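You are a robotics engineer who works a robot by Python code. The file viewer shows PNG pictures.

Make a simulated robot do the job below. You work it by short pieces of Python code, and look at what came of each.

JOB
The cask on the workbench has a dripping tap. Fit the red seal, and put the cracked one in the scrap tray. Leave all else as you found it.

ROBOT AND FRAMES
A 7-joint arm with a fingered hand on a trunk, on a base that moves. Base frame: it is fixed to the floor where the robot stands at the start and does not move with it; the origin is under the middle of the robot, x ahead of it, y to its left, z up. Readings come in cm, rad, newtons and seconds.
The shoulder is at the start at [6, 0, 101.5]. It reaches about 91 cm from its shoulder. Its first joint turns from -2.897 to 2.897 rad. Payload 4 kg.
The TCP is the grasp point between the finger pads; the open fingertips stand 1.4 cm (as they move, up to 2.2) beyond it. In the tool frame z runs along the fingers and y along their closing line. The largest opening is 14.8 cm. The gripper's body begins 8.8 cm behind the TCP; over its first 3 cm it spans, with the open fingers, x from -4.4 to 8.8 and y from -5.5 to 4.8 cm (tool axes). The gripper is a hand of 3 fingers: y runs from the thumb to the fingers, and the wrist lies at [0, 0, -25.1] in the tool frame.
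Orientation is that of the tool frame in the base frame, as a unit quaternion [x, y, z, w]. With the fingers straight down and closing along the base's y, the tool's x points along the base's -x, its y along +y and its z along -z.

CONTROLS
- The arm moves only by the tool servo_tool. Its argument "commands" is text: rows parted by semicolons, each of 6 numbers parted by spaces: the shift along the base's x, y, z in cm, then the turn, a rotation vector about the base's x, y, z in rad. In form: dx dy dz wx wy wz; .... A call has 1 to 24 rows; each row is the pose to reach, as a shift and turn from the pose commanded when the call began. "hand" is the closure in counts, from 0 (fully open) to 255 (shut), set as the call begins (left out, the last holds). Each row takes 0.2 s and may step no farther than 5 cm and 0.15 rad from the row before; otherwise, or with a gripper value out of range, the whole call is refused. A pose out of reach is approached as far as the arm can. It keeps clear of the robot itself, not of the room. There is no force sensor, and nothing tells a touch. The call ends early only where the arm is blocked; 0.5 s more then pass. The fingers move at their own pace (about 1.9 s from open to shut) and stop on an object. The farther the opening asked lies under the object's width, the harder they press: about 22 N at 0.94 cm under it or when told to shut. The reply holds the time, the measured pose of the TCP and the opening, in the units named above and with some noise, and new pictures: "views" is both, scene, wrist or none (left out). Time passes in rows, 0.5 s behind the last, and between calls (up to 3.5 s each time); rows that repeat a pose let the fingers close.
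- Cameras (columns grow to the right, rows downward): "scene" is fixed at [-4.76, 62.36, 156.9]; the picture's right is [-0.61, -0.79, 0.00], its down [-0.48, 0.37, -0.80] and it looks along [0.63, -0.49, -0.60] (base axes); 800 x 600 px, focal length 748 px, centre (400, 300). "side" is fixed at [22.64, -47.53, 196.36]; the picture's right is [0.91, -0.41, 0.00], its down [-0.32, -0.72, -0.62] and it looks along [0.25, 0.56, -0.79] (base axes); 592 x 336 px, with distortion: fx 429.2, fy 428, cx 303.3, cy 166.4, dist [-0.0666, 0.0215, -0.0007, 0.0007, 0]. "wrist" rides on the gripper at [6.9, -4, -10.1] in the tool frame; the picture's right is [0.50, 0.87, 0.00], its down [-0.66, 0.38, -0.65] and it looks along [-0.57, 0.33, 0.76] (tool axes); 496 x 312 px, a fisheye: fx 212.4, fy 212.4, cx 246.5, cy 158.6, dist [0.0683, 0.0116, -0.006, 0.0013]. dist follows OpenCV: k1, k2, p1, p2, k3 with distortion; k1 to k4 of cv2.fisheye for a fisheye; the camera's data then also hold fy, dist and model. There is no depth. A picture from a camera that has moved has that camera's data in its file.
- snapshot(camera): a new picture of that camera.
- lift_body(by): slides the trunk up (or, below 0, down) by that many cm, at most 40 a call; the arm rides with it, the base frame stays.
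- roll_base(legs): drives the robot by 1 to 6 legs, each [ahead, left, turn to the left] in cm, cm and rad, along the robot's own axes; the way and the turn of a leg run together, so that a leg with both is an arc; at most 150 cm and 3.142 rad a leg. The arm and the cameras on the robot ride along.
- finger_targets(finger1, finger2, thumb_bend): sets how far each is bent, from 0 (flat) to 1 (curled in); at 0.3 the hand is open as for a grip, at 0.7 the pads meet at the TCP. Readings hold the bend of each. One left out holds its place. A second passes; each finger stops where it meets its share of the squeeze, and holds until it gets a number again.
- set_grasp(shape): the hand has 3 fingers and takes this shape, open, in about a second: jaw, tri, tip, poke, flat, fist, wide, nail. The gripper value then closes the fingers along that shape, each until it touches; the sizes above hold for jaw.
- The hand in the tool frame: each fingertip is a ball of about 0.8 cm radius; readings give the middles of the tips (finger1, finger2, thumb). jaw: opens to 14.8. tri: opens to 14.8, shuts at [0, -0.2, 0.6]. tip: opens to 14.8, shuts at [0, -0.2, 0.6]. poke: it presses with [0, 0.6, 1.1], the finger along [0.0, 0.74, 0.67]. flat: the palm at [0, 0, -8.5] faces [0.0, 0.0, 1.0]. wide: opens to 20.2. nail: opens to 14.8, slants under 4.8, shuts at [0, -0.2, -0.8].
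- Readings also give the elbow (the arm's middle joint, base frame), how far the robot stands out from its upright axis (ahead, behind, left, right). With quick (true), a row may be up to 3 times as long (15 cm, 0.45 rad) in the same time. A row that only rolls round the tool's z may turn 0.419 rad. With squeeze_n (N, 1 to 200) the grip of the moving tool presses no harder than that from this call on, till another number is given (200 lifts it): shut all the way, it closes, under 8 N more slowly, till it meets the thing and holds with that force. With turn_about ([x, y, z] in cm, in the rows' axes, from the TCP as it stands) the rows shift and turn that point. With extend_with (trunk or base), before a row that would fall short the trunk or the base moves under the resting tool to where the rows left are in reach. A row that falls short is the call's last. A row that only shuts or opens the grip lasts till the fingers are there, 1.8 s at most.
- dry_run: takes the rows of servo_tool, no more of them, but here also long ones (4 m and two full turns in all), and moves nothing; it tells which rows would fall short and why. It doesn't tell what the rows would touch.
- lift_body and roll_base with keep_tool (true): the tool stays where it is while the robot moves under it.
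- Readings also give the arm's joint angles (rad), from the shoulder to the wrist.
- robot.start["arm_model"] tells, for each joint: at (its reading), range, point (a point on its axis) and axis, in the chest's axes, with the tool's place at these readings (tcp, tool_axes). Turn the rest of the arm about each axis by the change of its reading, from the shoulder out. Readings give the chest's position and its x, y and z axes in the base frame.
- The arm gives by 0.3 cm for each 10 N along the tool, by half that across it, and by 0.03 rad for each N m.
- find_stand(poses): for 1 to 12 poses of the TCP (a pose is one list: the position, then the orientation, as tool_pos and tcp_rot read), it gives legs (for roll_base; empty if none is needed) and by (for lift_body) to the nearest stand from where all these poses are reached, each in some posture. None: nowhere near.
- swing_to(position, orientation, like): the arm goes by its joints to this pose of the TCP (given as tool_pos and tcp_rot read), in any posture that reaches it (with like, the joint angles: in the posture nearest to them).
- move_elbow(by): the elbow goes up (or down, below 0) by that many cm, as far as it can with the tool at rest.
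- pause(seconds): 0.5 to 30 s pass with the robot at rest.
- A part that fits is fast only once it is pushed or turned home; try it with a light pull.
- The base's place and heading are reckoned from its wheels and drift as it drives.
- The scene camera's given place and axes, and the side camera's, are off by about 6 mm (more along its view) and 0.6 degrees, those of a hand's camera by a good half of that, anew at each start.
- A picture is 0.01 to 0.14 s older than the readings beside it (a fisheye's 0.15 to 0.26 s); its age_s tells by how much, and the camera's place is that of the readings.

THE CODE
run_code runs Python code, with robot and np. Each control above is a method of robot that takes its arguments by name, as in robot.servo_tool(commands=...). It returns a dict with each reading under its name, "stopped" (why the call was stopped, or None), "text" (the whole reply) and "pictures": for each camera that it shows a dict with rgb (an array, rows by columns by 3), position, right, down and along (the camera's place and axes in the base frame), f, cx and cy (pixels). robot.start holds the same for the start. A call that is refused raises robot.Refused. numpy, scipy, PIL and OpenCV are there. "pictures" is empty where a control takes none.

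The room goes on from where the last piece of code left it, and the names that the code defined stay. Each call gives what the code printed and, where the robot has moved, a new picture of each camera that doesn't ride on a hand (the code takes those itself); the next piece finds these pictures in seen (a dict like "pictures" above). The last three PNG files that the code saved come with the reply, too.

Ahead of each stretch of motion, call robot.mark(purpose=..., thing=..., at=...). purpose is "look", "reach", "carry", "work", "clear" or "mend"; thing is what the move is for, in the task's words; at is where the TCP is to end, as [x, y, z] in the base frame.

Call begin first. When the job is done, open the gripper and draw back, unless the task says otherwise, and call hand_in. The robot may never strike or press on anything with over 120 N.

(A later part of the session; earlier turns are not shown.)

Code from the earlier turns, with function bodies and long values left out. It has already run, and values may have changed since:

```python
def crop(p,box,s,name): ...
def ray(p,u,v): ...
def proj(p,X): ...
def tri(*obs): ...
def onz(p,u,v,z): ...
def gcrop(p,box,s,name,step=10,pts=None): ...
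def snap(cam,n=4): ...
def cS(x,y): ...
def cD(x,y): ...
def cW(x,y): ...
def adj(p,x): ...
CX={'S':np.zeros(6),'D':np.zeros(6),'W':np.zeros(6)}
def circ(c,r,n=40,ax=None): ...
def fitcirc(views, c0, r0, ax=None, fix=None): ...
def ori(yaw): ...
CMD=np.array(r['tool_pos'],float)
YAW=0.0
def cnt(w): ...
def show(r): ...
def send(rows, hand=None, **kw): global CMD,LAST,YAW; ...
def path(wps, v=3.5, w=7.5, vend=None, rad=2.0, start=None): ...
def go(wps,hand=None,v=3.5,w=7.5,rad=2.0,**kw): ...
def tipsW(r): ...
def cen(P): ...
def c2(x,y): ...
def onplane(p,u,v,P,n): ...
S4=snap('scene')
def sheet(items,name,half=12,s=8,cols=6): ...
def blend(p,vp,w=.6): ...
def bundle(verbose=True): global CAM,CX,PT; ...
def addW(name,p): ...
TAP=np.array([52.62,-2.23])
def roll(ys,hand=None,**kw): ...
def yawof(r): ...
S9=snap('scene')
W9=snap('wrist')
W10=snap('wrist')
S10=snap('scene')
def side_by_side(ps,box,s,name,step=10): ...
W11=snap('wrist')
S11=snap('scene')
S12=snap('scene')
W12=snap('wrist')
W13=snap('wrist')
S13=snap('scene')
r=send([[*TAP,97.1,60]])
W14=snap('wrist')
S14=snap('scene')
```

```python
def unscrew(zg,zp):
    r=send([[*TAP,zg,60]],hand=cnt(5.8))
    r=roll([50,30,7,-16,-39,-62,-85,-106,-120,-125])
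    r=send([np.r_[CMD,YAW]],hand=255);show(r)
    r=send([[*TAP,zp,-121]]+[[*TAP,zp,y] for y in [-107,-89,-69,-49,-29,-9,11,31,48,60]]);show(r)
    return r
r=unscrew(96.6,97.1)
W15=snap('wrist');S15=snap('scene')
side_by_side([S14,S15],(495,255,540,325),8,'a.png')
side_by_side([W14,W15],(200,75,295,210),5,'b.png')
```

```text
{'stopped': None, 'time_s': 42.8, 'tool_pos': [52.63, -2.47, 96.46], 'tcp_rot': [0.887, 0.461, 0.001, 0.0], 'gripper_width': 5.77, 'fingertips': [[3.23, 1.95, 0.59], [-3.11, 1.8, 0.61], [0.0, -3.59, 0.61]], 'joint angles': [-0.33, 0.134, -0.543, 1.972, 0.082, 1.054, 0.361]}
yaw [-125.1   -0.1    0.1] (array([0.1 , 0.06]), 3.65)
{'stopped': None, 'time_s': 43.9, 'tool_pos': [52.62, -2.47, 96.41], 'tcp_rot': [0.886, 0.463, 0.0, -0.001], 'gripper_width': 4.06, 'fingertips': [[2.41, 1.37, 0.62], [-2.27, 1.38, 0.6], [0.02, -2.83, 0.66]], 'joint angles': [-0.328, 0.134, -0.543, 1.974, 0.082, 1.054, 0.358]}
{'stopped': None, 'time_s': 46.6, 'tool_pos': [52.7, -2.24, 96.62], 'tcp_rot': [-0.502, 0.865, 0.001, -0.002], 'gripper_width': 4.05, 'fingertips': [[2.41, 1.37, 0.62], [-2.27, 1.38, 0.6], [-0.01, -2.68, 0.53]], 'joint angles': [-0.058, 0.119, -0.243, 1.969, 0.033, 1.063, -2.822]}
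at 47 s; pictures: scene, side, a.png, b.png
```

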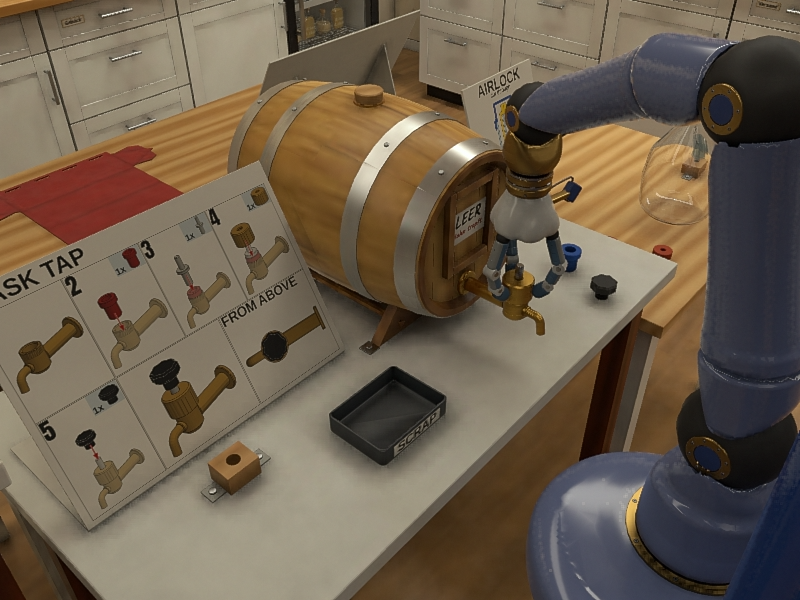

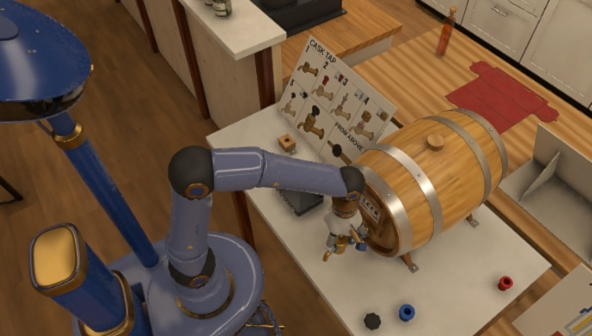

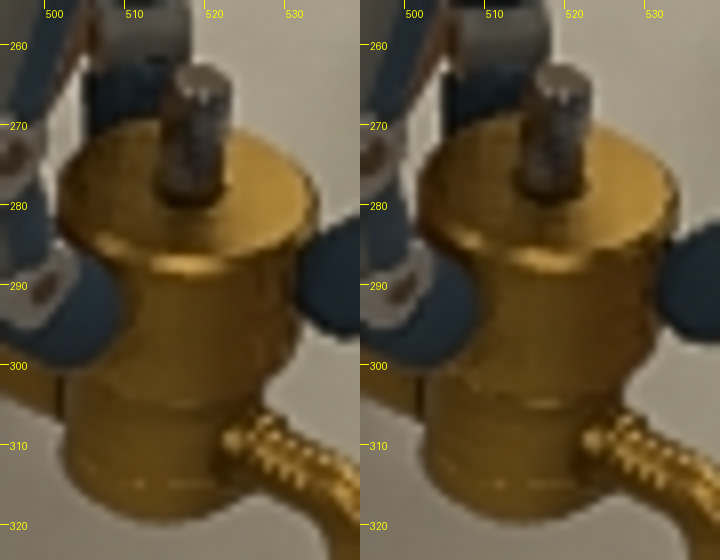

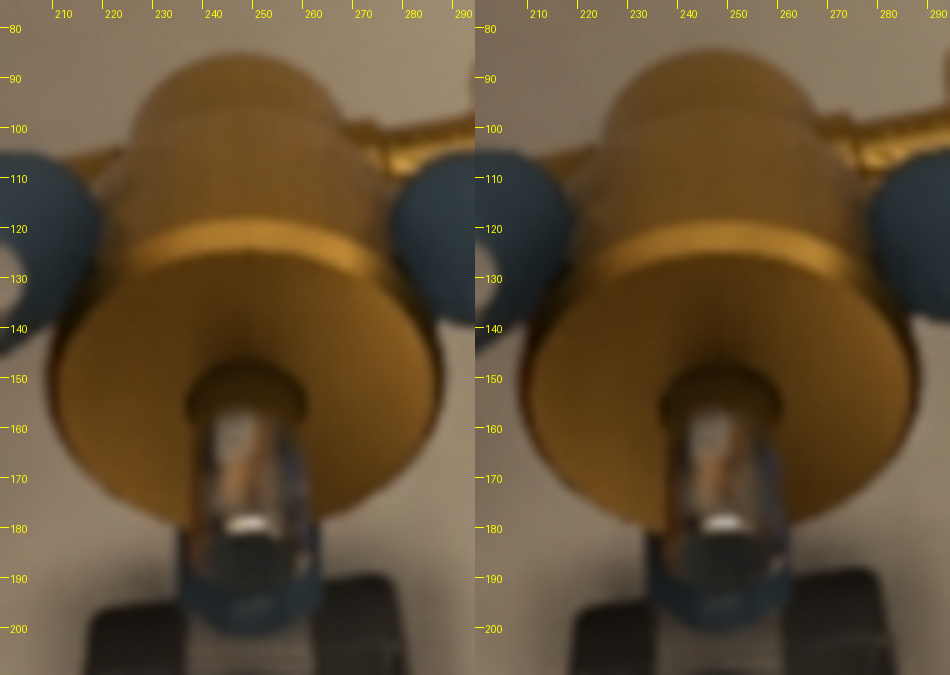

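```python
def ramp(a,b,mx=22.5):
    n=int(np.ceil(abs(b-a)/mx+1));st=np.ones(n);st[0]=st[-1]=.5
    return list(a+(b-a)*np.cumsum(st)/st.sum())
Y0,Y1=-138,64
def unscrew(zg,zp):
    r=send([[*TAP,zg,YAW]]+[[*TAP,zg,y] for y in ramp(YAW,Y0)],hand=cnt(5.8)) if False else None
    r=send([[*TAP,zg,YAW]],hand=cnt(5.8))
    r=send([[*TAP,zg,y] for y in ramp(YAW,Y0)]);show(r)
    r=send([np.r_[CMD,YAW]],hand=255);show(r)
    r=send([[*TAP,zp,Y0+4]]+[[*TAP,zp,y] for y in ramp(Y0+4,Y1)]);show(r)
    return r
r=unscrew(96.7,97.2)
W16=snap('wrist');S16=snap('scene')
side_by_side([S4,S15,S16],(495,255,540,325),8,'a.png')
side_by_side([W15,W16],(200,75,295,210),5,'b.png')
```

```text
{'stopped': None, 'time_s': 50.1, 'tool_pos': [52.72, -2.24, 96.57], 'tcp_rot': [0.934, 0.357, 0.0, 0.0], 'gripper_width': 5.76, 'fingertips': [[3.24, 1.92, 0.63], [-3.18, 1.81, 0.6], [0.04, -3.7, 0.6]], 'joint angles': [-0.436, 0.143, -0.656, 1.974, 0.101, 1.056, 0.574]}
{'stopped': None, 'time_s': 51.4, 'tool_pos': [52.62, -2.18, 96.59], 'tcp_rot': [0.933, 0.36, 0.0, -0.002], 'gripper_width': 3.98, 'fingertips': [[2.25, 1.37, 0.51], [-2.37, 1.39, 0.49], [-0.03, -2.65, 0.57]], 'joint angles': [-0.436, 0.141, -0.656, 1.976, 0.101, 1.058, 0.572]}
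{'stopped': None, 'time_s': 54.0, 'tool_pos': [52.7, -2.29, 96.79], 'tcp_rot': [-0.531, 0.848, 0.0, -0.002], 'gripper_width': 3.89, 'fingertips': [[2.25, 1.37, 0.51], [-2.37, 1.39, 0.49], [-0.03, -2.65, 0.57]], 'joint angles': [-0.115, 0.119, -0.304, 1.967, 0.037, 1.063, -2.894]}
at 54 s; pictures: scene, side, a.png, b.png
```

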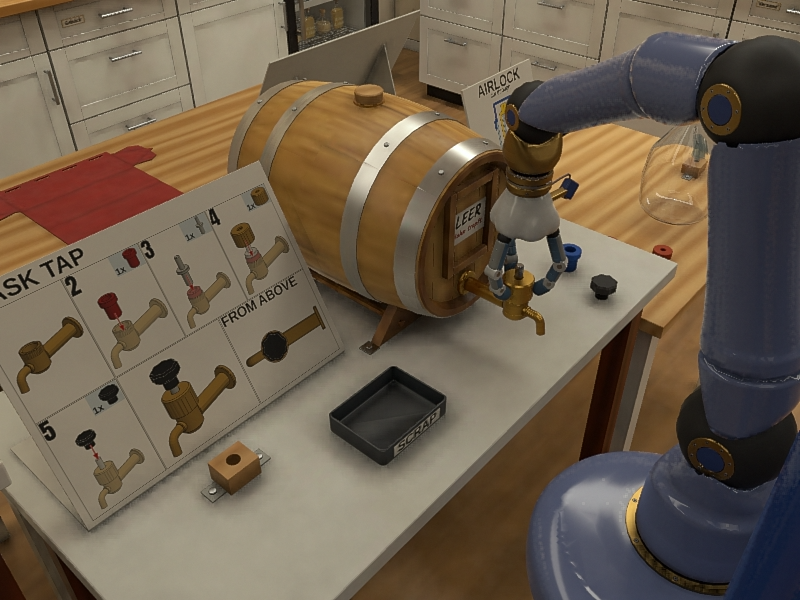

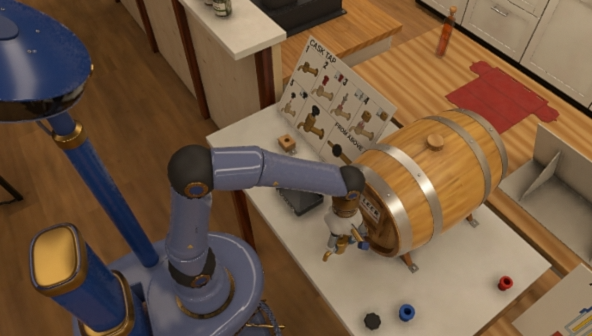

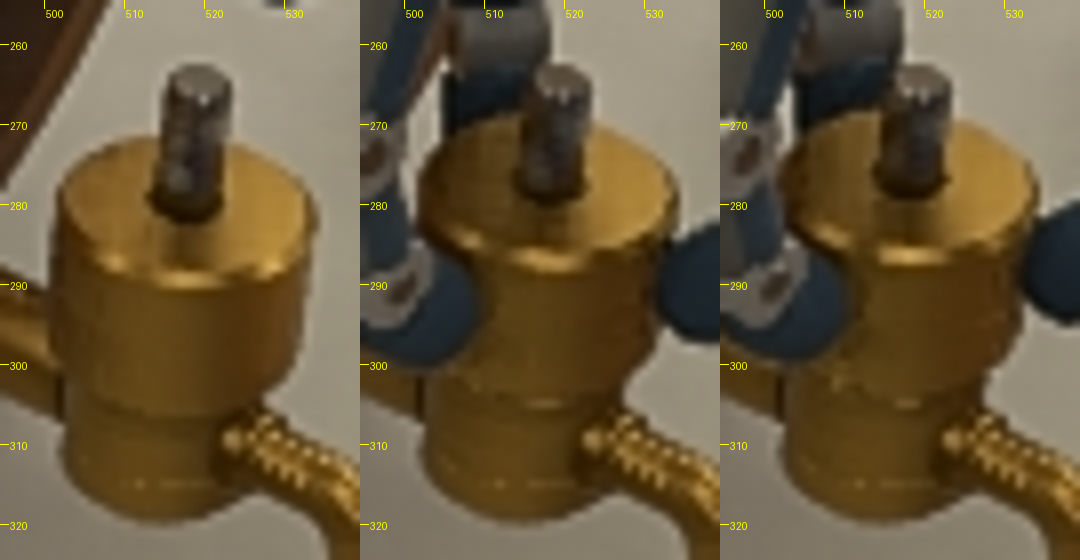

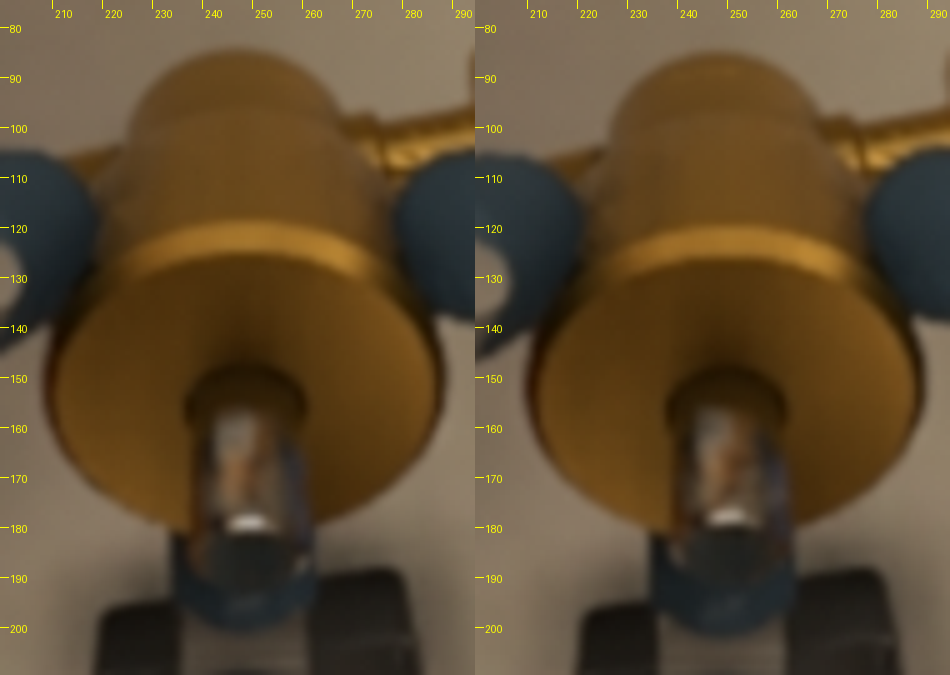

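```python
r=unscrew(96.8,97.3)
W17=snap('wrist');S17=snap('scene')
side_by_side([S4,S16,S17],(495,255,540,325),8,'a.png')
side_by_side([W16,W17],(200,75,295,210),5,'b.png')
```

```text
{'stopped': None, 'time_s': 57.3, 'tool_pos': [52.6, -2.32, 96.75], 'tcp_rot': [0.934, 0.358, -0.002, 0.0], 'gripper_width': 5.61, 'fingertips': [[3.19, 1.89, 0.56], [-3.17, 1.86, 0.66], [-0.08, -3.72, 0.6]], 'joint angles': [-0.405, 0.138, -0.623, 1.97, 0.091, 1.063, 0.583]}
{'stopped': None, 'time_s': 58.8, 'tool_pos': [52.45, -2.27, 96.71], 'tcp_rot': [0.933, 0.36, -0.001, 0.0], 'gripper_width': 3.99, 'fingertips': [[2.42, 1.47, 0.51], [-2.39, 1.37, 0.47], [0.04, -2.74, 0.6]], 'joint angles': [-0.405, 0.14, -0.621, 1.97, 0.093, 1.063, 0.578]}
{'stopped': None, 'time_s': 61.5, 'tool_pos': [52.73, -2.37, 97.16], 'tcp_rot': [-0.531, 0.847, -0.001, -0.002], 'gripper_width': 3.95, 'fingertips': [[2.41, 1.4, 0.64], [-2.34, 1.41, 0.54], [0.02, -2.61, 0.58]], 'joint angles': [-0.093, 0.117, -0.281, 1.958, 0.031, 1.072, -2.89]}
at 61 s; pictures: scene, side, a.png, b.png
```

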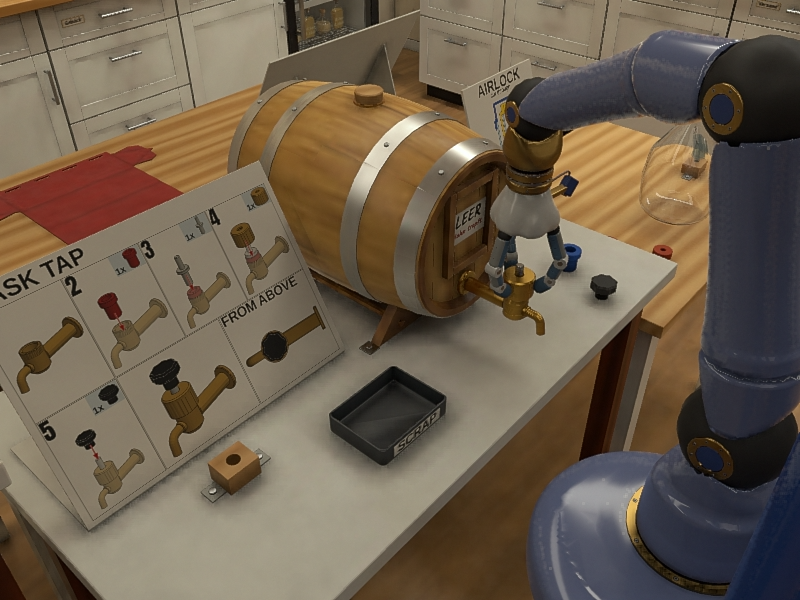

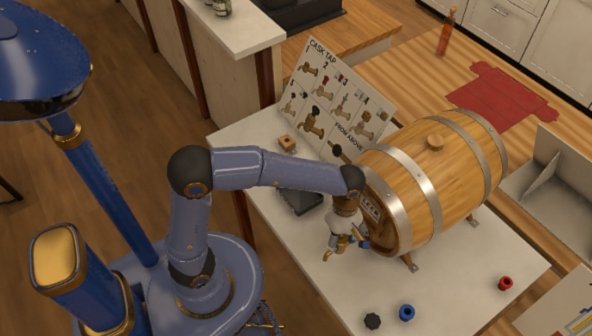

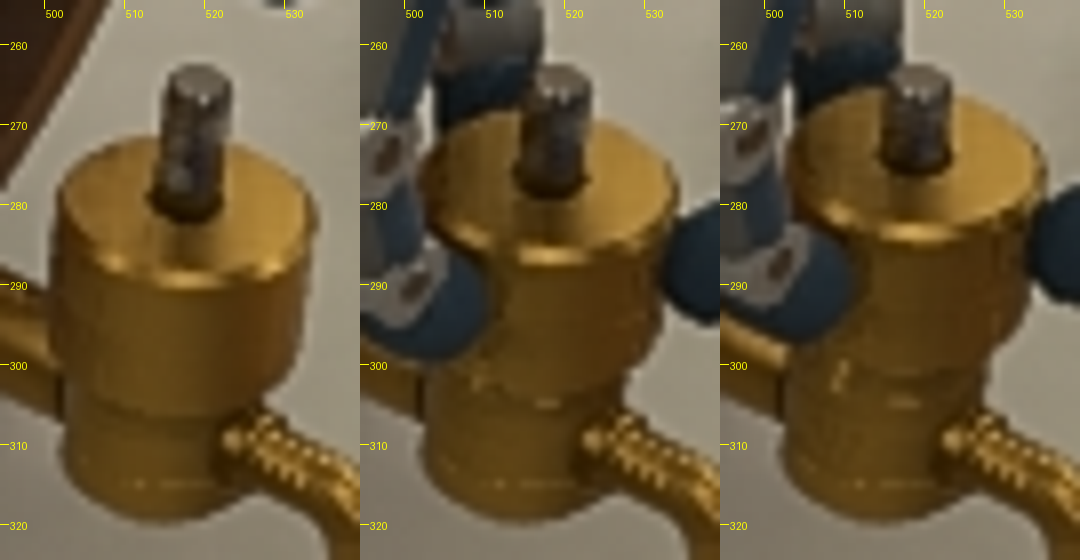

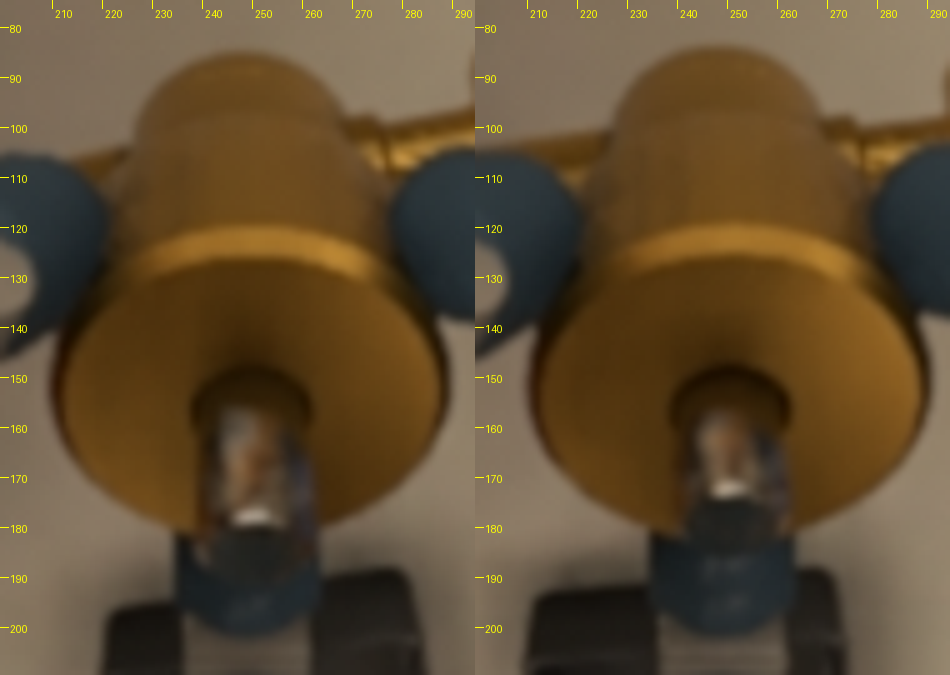

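```python
CP=np.array([52.5,-13.0,87.35])
robot.mark(purpose='carry',thing='brass cap',at=list(CP))
r=send([[*TAP,z,Y1] for z in (97.8,98.6,99.6,100.8,102.0,103.2)]);show(r)
W18=snap('wrist');S18=snap('scene')
side_by_side([S17,S18],(490,215,550,325),8,'a.png')
side_by_side([W18],(190,40,305,210),6,'b.png')
```

```text
{'stopped': None, 'time_s': 63.2, 'tool_pos': [52.48, -2.34, 103.23], 'tcp_rot': [-0.528, 0.849, 0.0, -0.001], 'gripper_width': 3.92, 'fingertips': [[2.41, 1.4, 0.64], [-2.34, 1.41, 0.54], [0.05, -2.63, 0.61]], 'joint angles': [-0.094, 0.059, -0.274, 1.833, 0.012, 1.251, -2.868]}
at 63 s; pictures: scene, side, a.png, b.png
```

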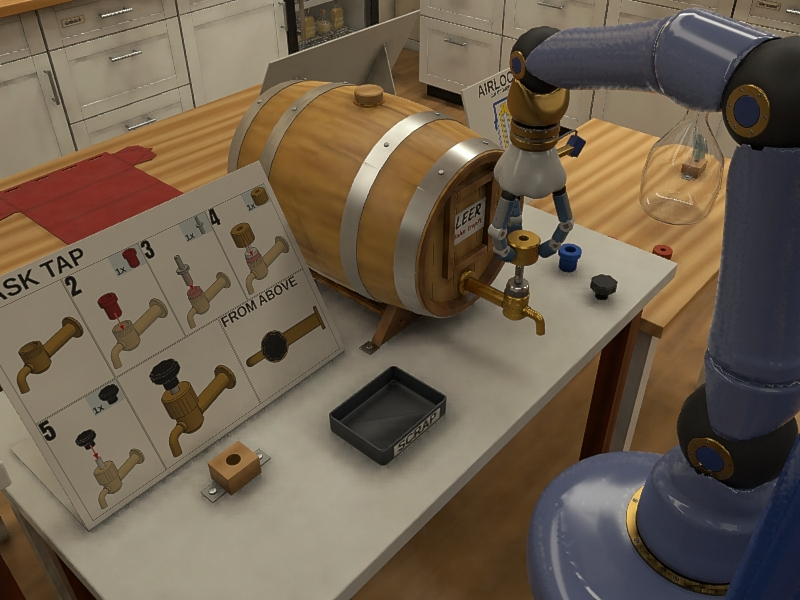

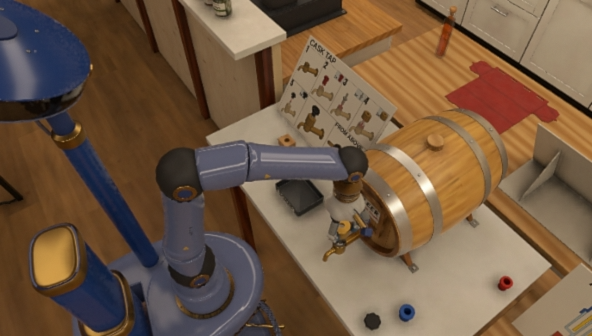

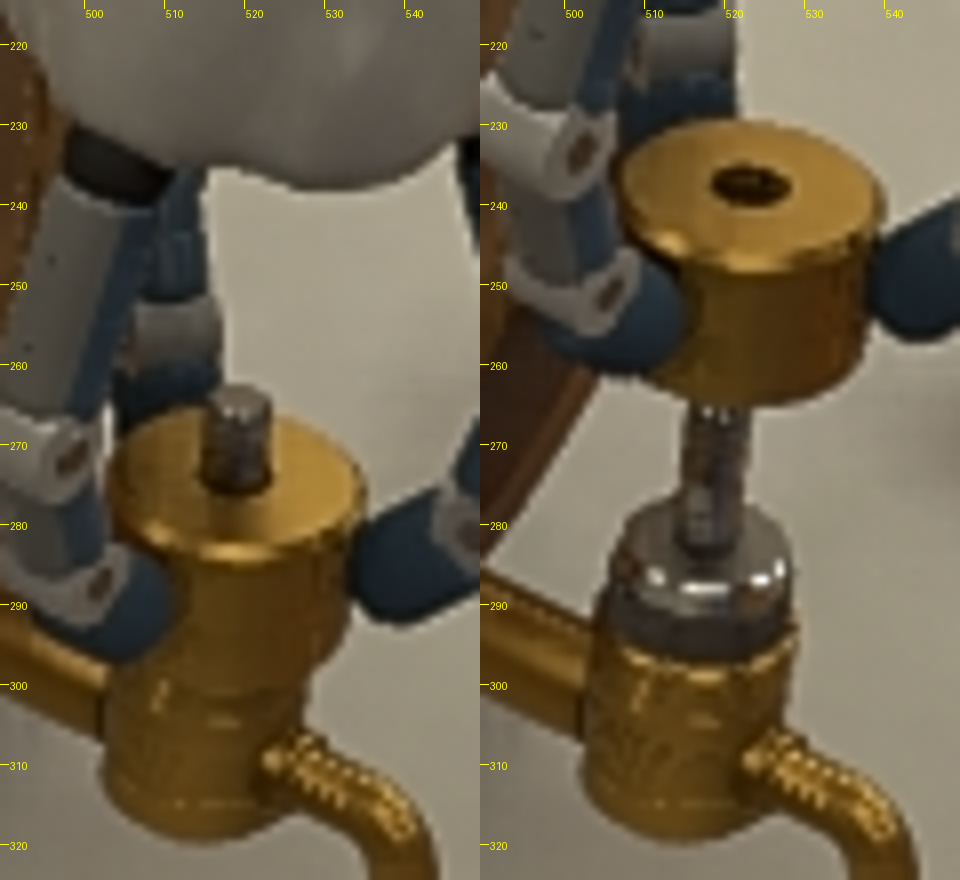

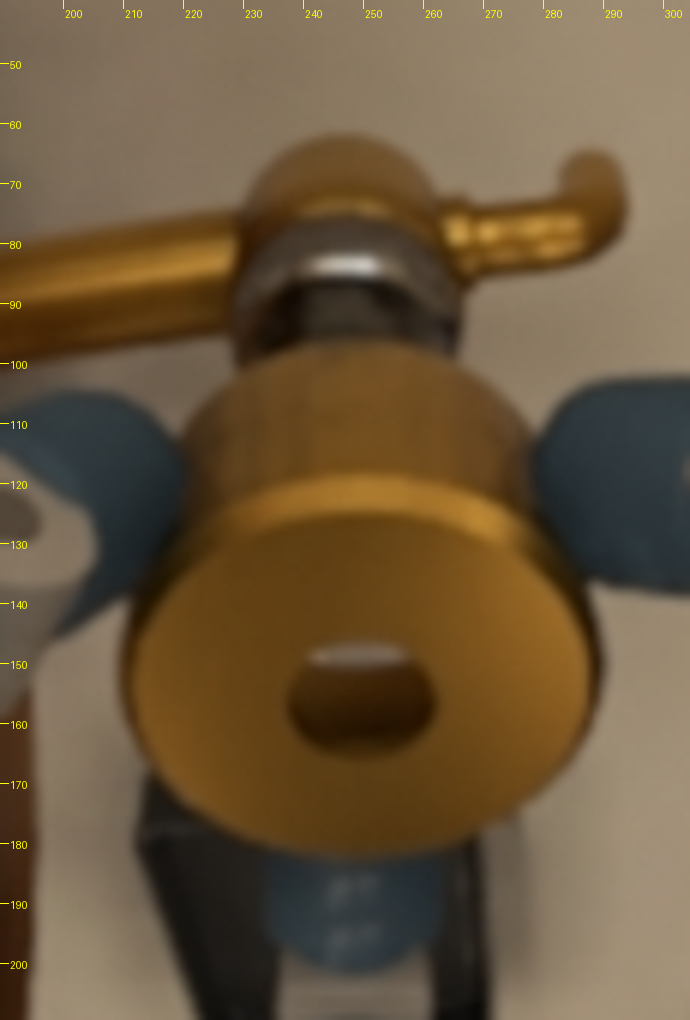

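```python
S18c=adj(S18,CX['S']);W18c=adj(blend(W18,np.r_[CMD,YAW]),CX['W'])
A=np.array([52.62,-2.25])
def onaxis(p,u,v,A=A):
    o,d=ray(p,u,v);t=((A-o[:2])@d[:2])/(d[:2]@d[:2]);X=o+d*t;return X.round(2)
print('cap hole',onaxis(S18c,523.3,237.6),'spindle root',onaxis(S18c,517.4,282.5))
pts=np.vstack([circ([*A,z],rr,28) for z,rr in [(103.8,2.2),(100.75,2.25),(96.5,1.45),(95.9,1.62),(94.9,1.62),(94.85,1.85)]])
gcrop(S18,(495,225,545,325),12,'a.png',10,proj(S18c,pts))
gcrop(W18,(200,55,295,190),8,'b.png',10,proj(W18c,pts))
```

```text
cap hole [ 52.51  -2.35 103.89] spindle root [52.61 -2.26 96.42]
at 63 s; pictures: a.png, b.png
```

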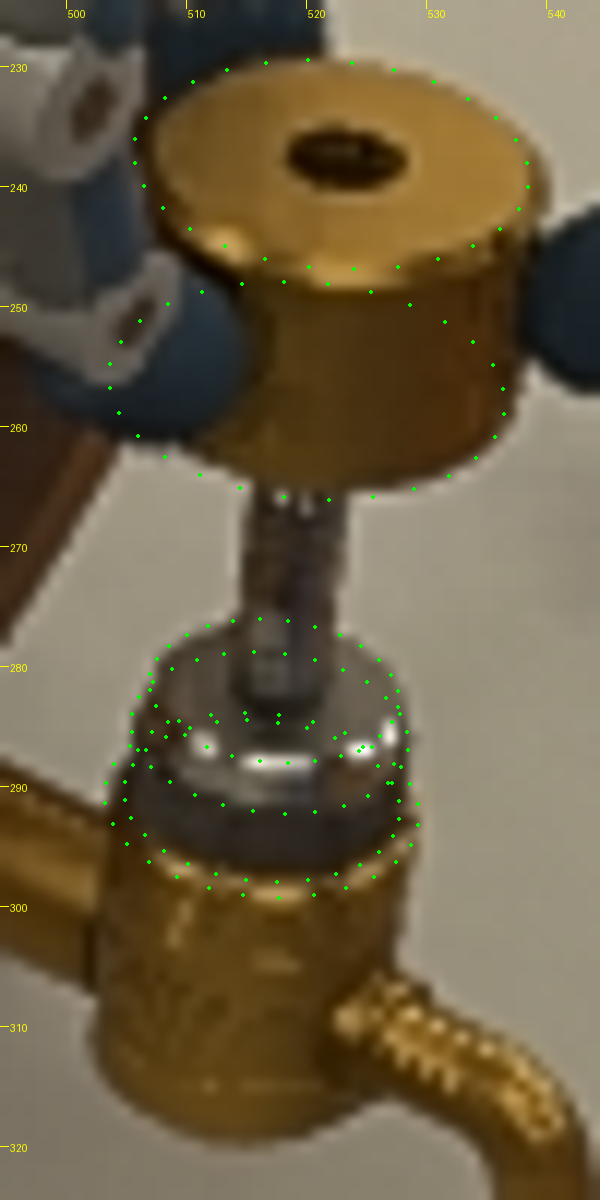

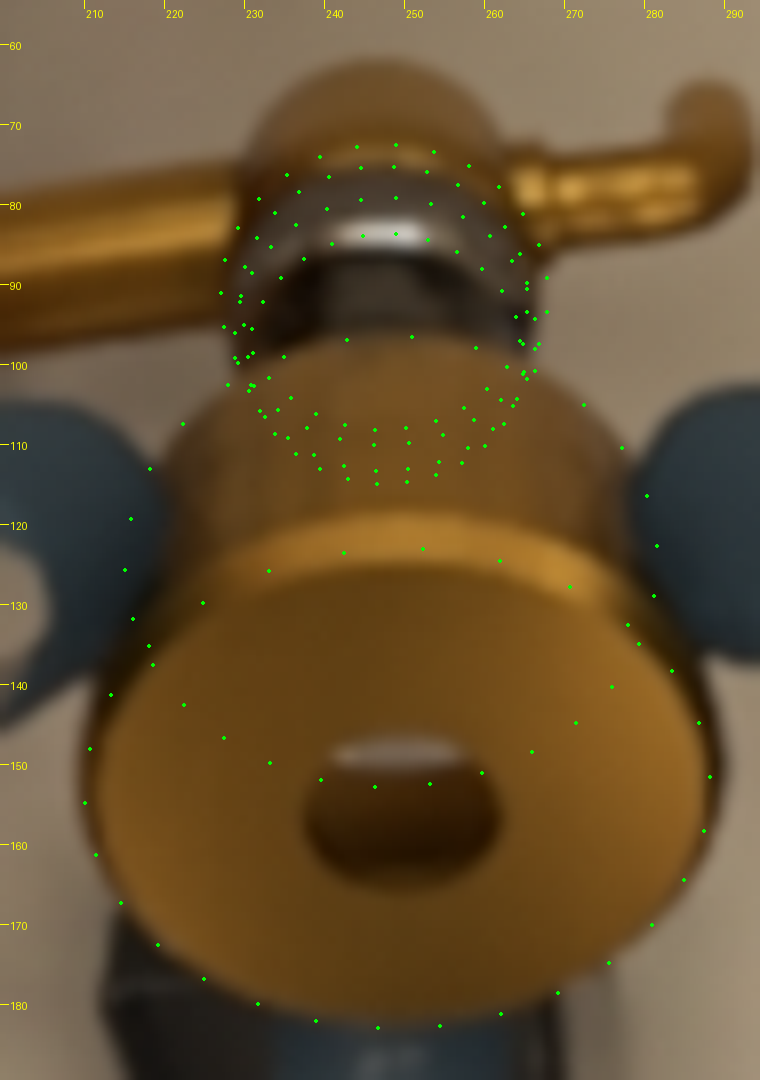

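```python
rows=np.vstack([path([[52.3,-9.5,102.5,42],[52.5,-13,96,15],[52.5,-13,88.9,0]],v=3.2,w=8.2,rad=3),[[52.5,-13,z,0] for z in (88.2,87.7,87.3)]])
r=send(rows);show(r)
W19=snap('wrist');S19=snap('scene')
gcrop(W19,(0,0,496,312),2.6,'a.png',20)
gcrop(S19,(490,230,630,345),8,'b.png',10)
```

```text
{'stopped': None, 'time_s': 66.1, 'tool_pos': [52.57, -13.0, 87.2], 'tcp_rot': [-0.001, 1.0, 0.001, 0.0], 'gripper_width': 3.93, 'fingertips': [[2.42, 1.41, 0.47], [-2.32, 1.27, 0.5], [0.05, -2.63, 0.61]], 'joint angles': [-0.012, 0.384, -0.534, 1.993, 0.262, 0.833, -2.241]}
at 66 s; pictures: scene, side, a.png, b.png
```

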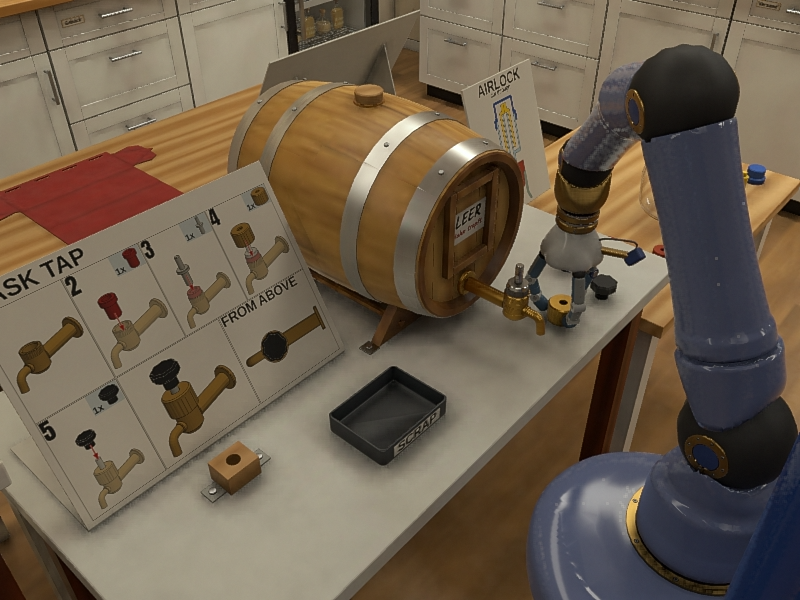

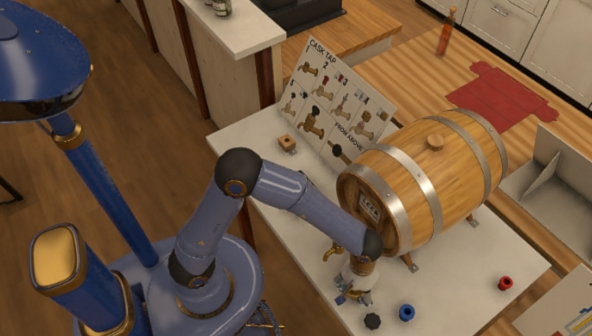

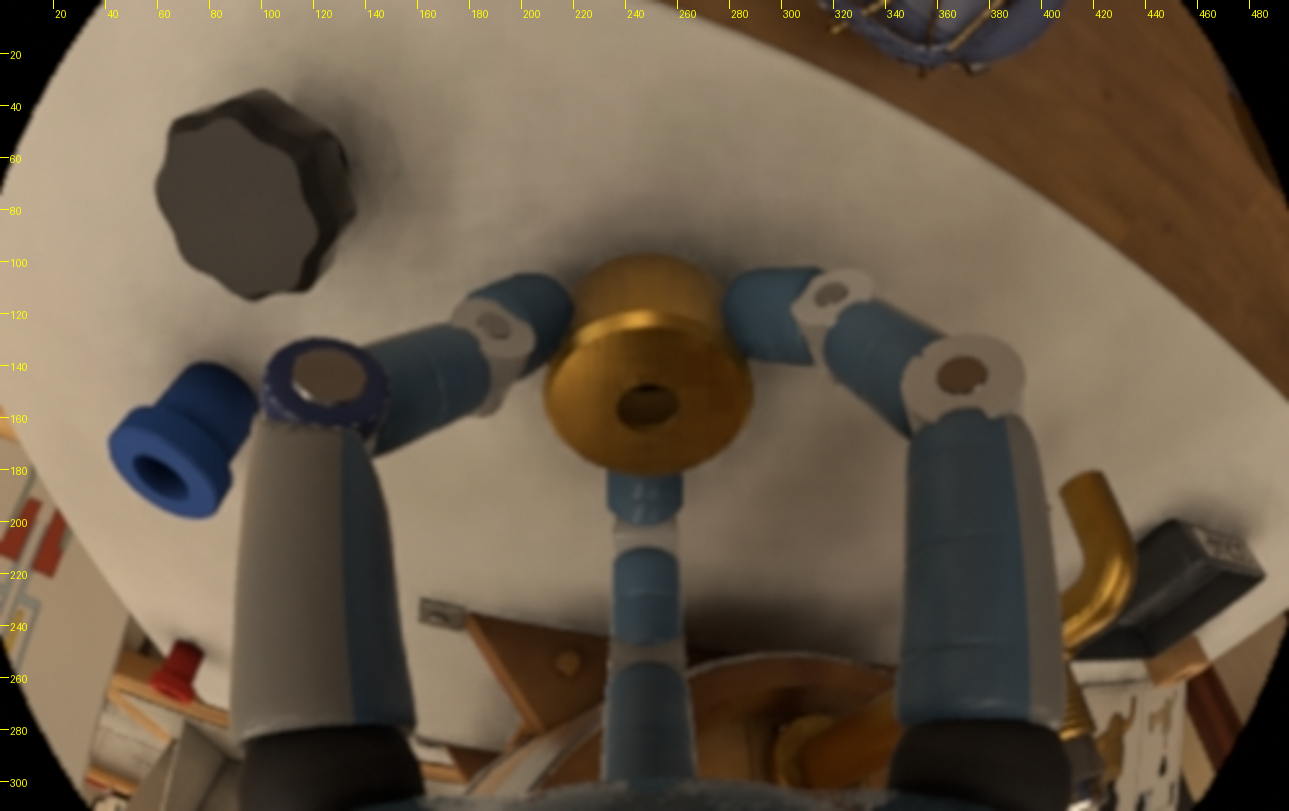

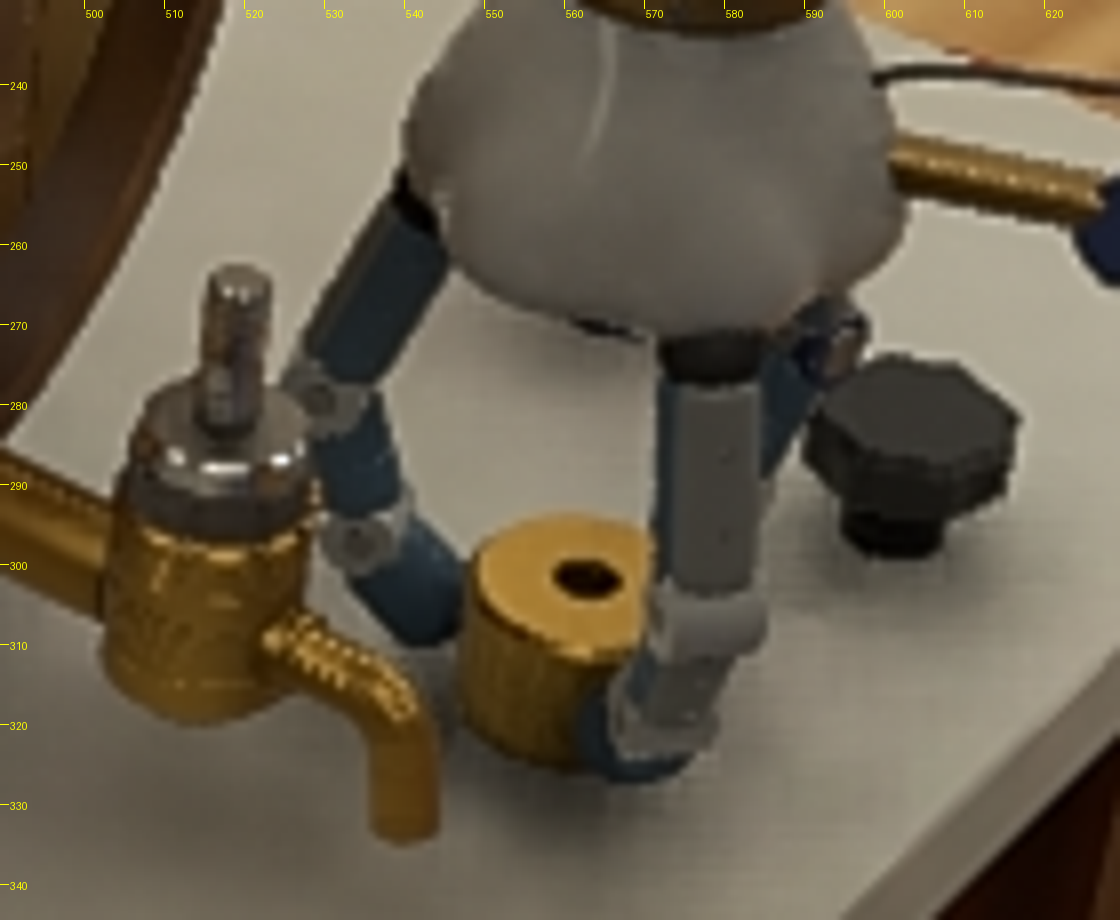

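```python
robot.mark(purpose='clear',thing='brass cap',at=[52.5,-13,91])
r=send([np.r_[CMD,YAW],[52.5,-13,88.4,0],[52.5,-13,90.6,0]],hand=cnt(6.2));show(r)
robot.mark(purpose='reach',thing='spindle',at=[*TAP,98.8])
r=go([[52.5,-12.5,99],[52.6,-7,103],[*TAP,103],[*TAP,98.8]],hand=cnt(3.6),v=3.3,rad=2.5)
W20=snap('wrist');S20=snap('scene')
r=send([np.r_[CMD,YAW]],hand=255);show(r);print(cen(r['fingertips']),cen(tipsW(r)))
W21=snap('wrist');S21=snap('scene')
side_by_side([W20,W21],(190,60,305,200),6,'a.png')
gcrop(S21,(470,220,630,345),7,'b.png',10)
```

```text
{'stopped': None, 'time_s': 68.2, 'tool_pos': [52.28, -13.2, 90.46], 'tcp_rot': [-0.001, 1.0, 0.0, 0.0], 'gripper_width': 6.25, 'fingertips': [[3.43, 1.96, 0.54], [-3.39, 1.88, 0.68], [-0.01, -3.92, 0.6]], 'joint angles': [-0.03, 0.323, -0.55, 1.96, 0.211, 0.915, -2.201]}
{'stopped': None, 'time_s': 70.1, 'tool_pos': [52.46, -2.12, 98.64], 'tcp_rot': [-0.001, 1.0, 0.001, 0.0], 'gripper_width': 3.58, 'fingertips': [[2.24, 1.34, 0.62], [-2.27, 1.37, 0.63], [0.05, -2.59, 0.57]], 'joint angles': [-0.243, 0.099, -0.436, 1.937, 0.049, 1.115, -1.787]}
{'stopped': None, 'time_s': 71.6, 'tool_pos': [52.47, -2.13, 98.65], 'tcp_rot': [-0.001, 1.0, 0.001, 0.0], 'gripper_width': 0.75, 'fingertips': [[0.92, 0.63, 0.64], [-0.93, 0.63, 0.5], [0.01, -1.13, 0.6]], 'joint angles': [-0.243, 0.099, -0.436, 1.939, 0.047, 1.115, -1.787]}
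(array([-0.  , -0.01]), 1.12) (array([52.47, -2.14]), 1.12)
at 72 s; pictures: scene, side, a.png, b.png
```

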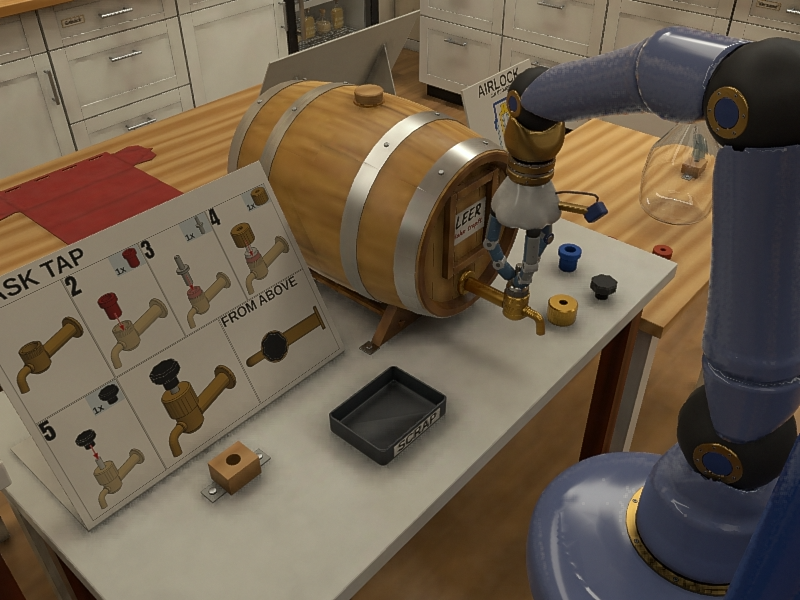

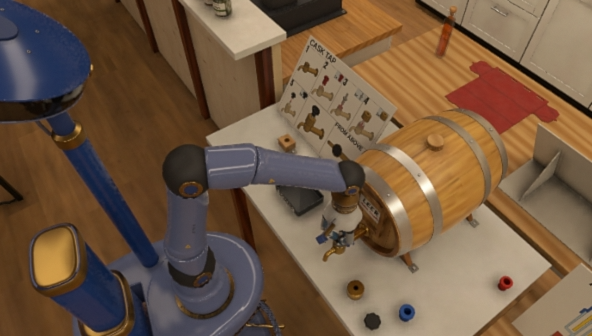

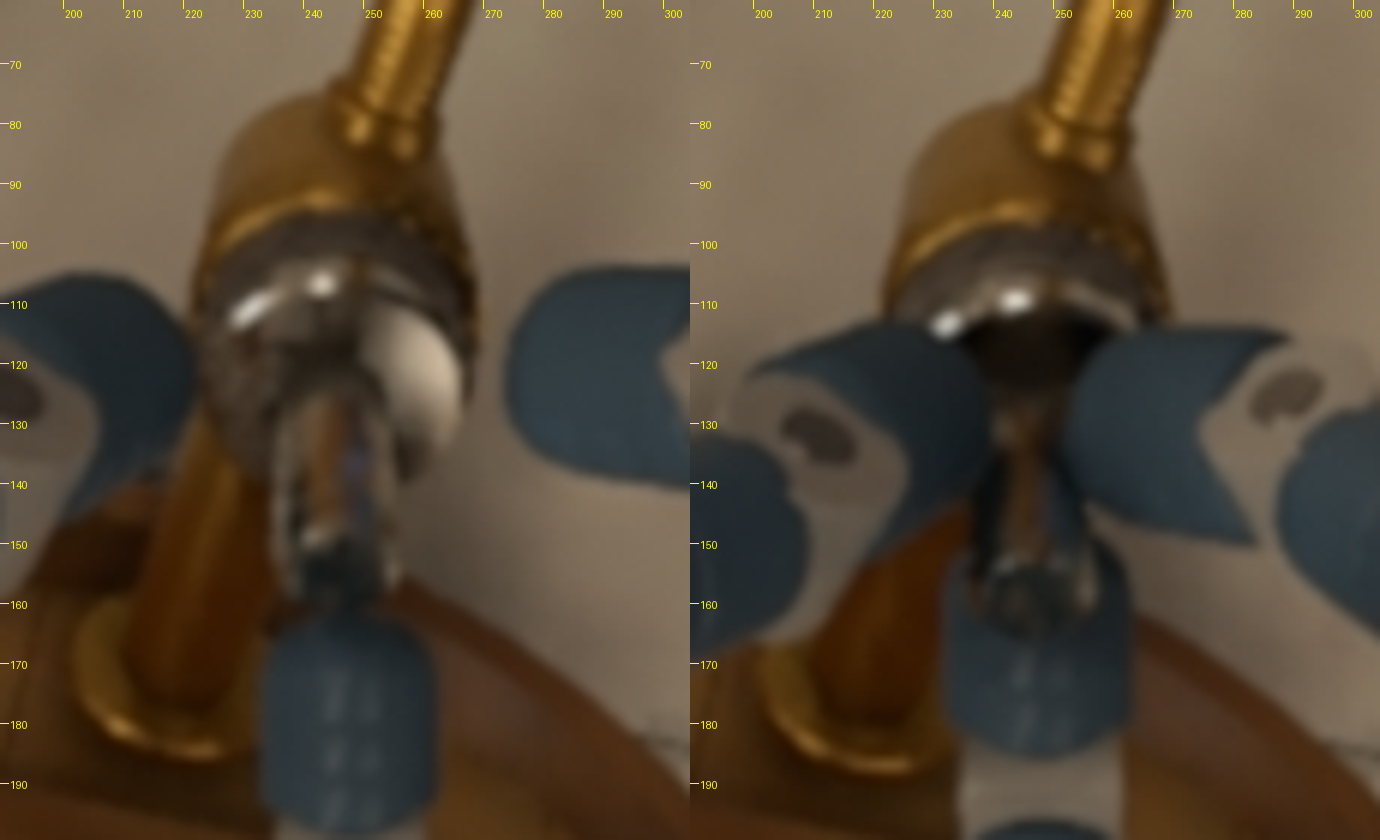

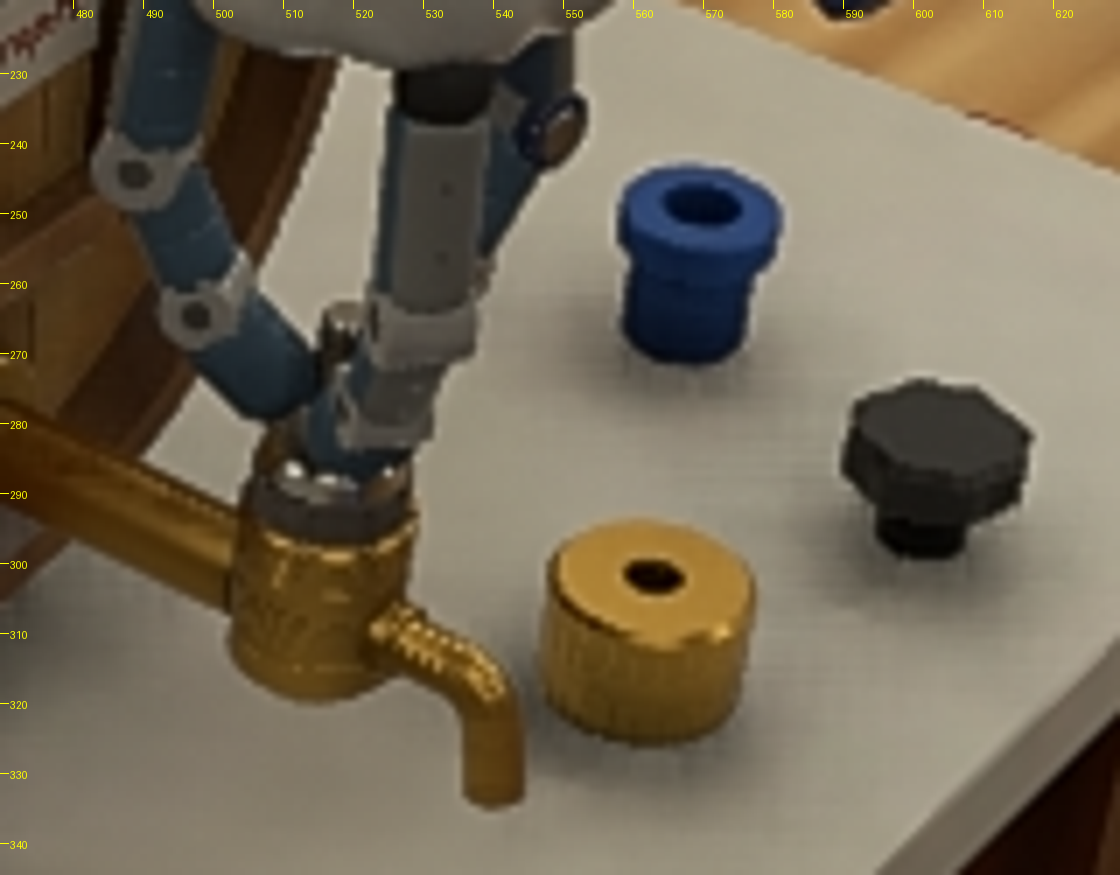

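```python
robot.mark(purpose='work',thing='spindle',at=[*TAP,104.3])
r=send([[*TAP,98.8+d,0] for d in (.3,.7,1.3,2.1,3.1,4.3,5.5)]);show(r)
W22=snap('wrist');S22=snap('scene')
side_by_side([W21,W22],(190,50,305,200),6,'a.png')
gcrop(S22,(480,200,560,330),9,'b.png',10)
```

```text
{'stopped': None, 'time_s': 73.4, 'tool_pos': [52.53, -2.29, 104.28], 'tcp_rot': [-0.002, 1.0, 0.001, 0.001], 'gripper_width': 0.74, 'fingertips': [[0.77, 0.53, 0.47], [-0.79, 0.66, 0.59], [0.0, -1.13, 0.57]], 'joint angles': [-0.241, 0.052, -0.429, 1.808, 0.024, 1.285, -1.77]}
at 73 s; pictures: scene, side, a.png, b.png
```

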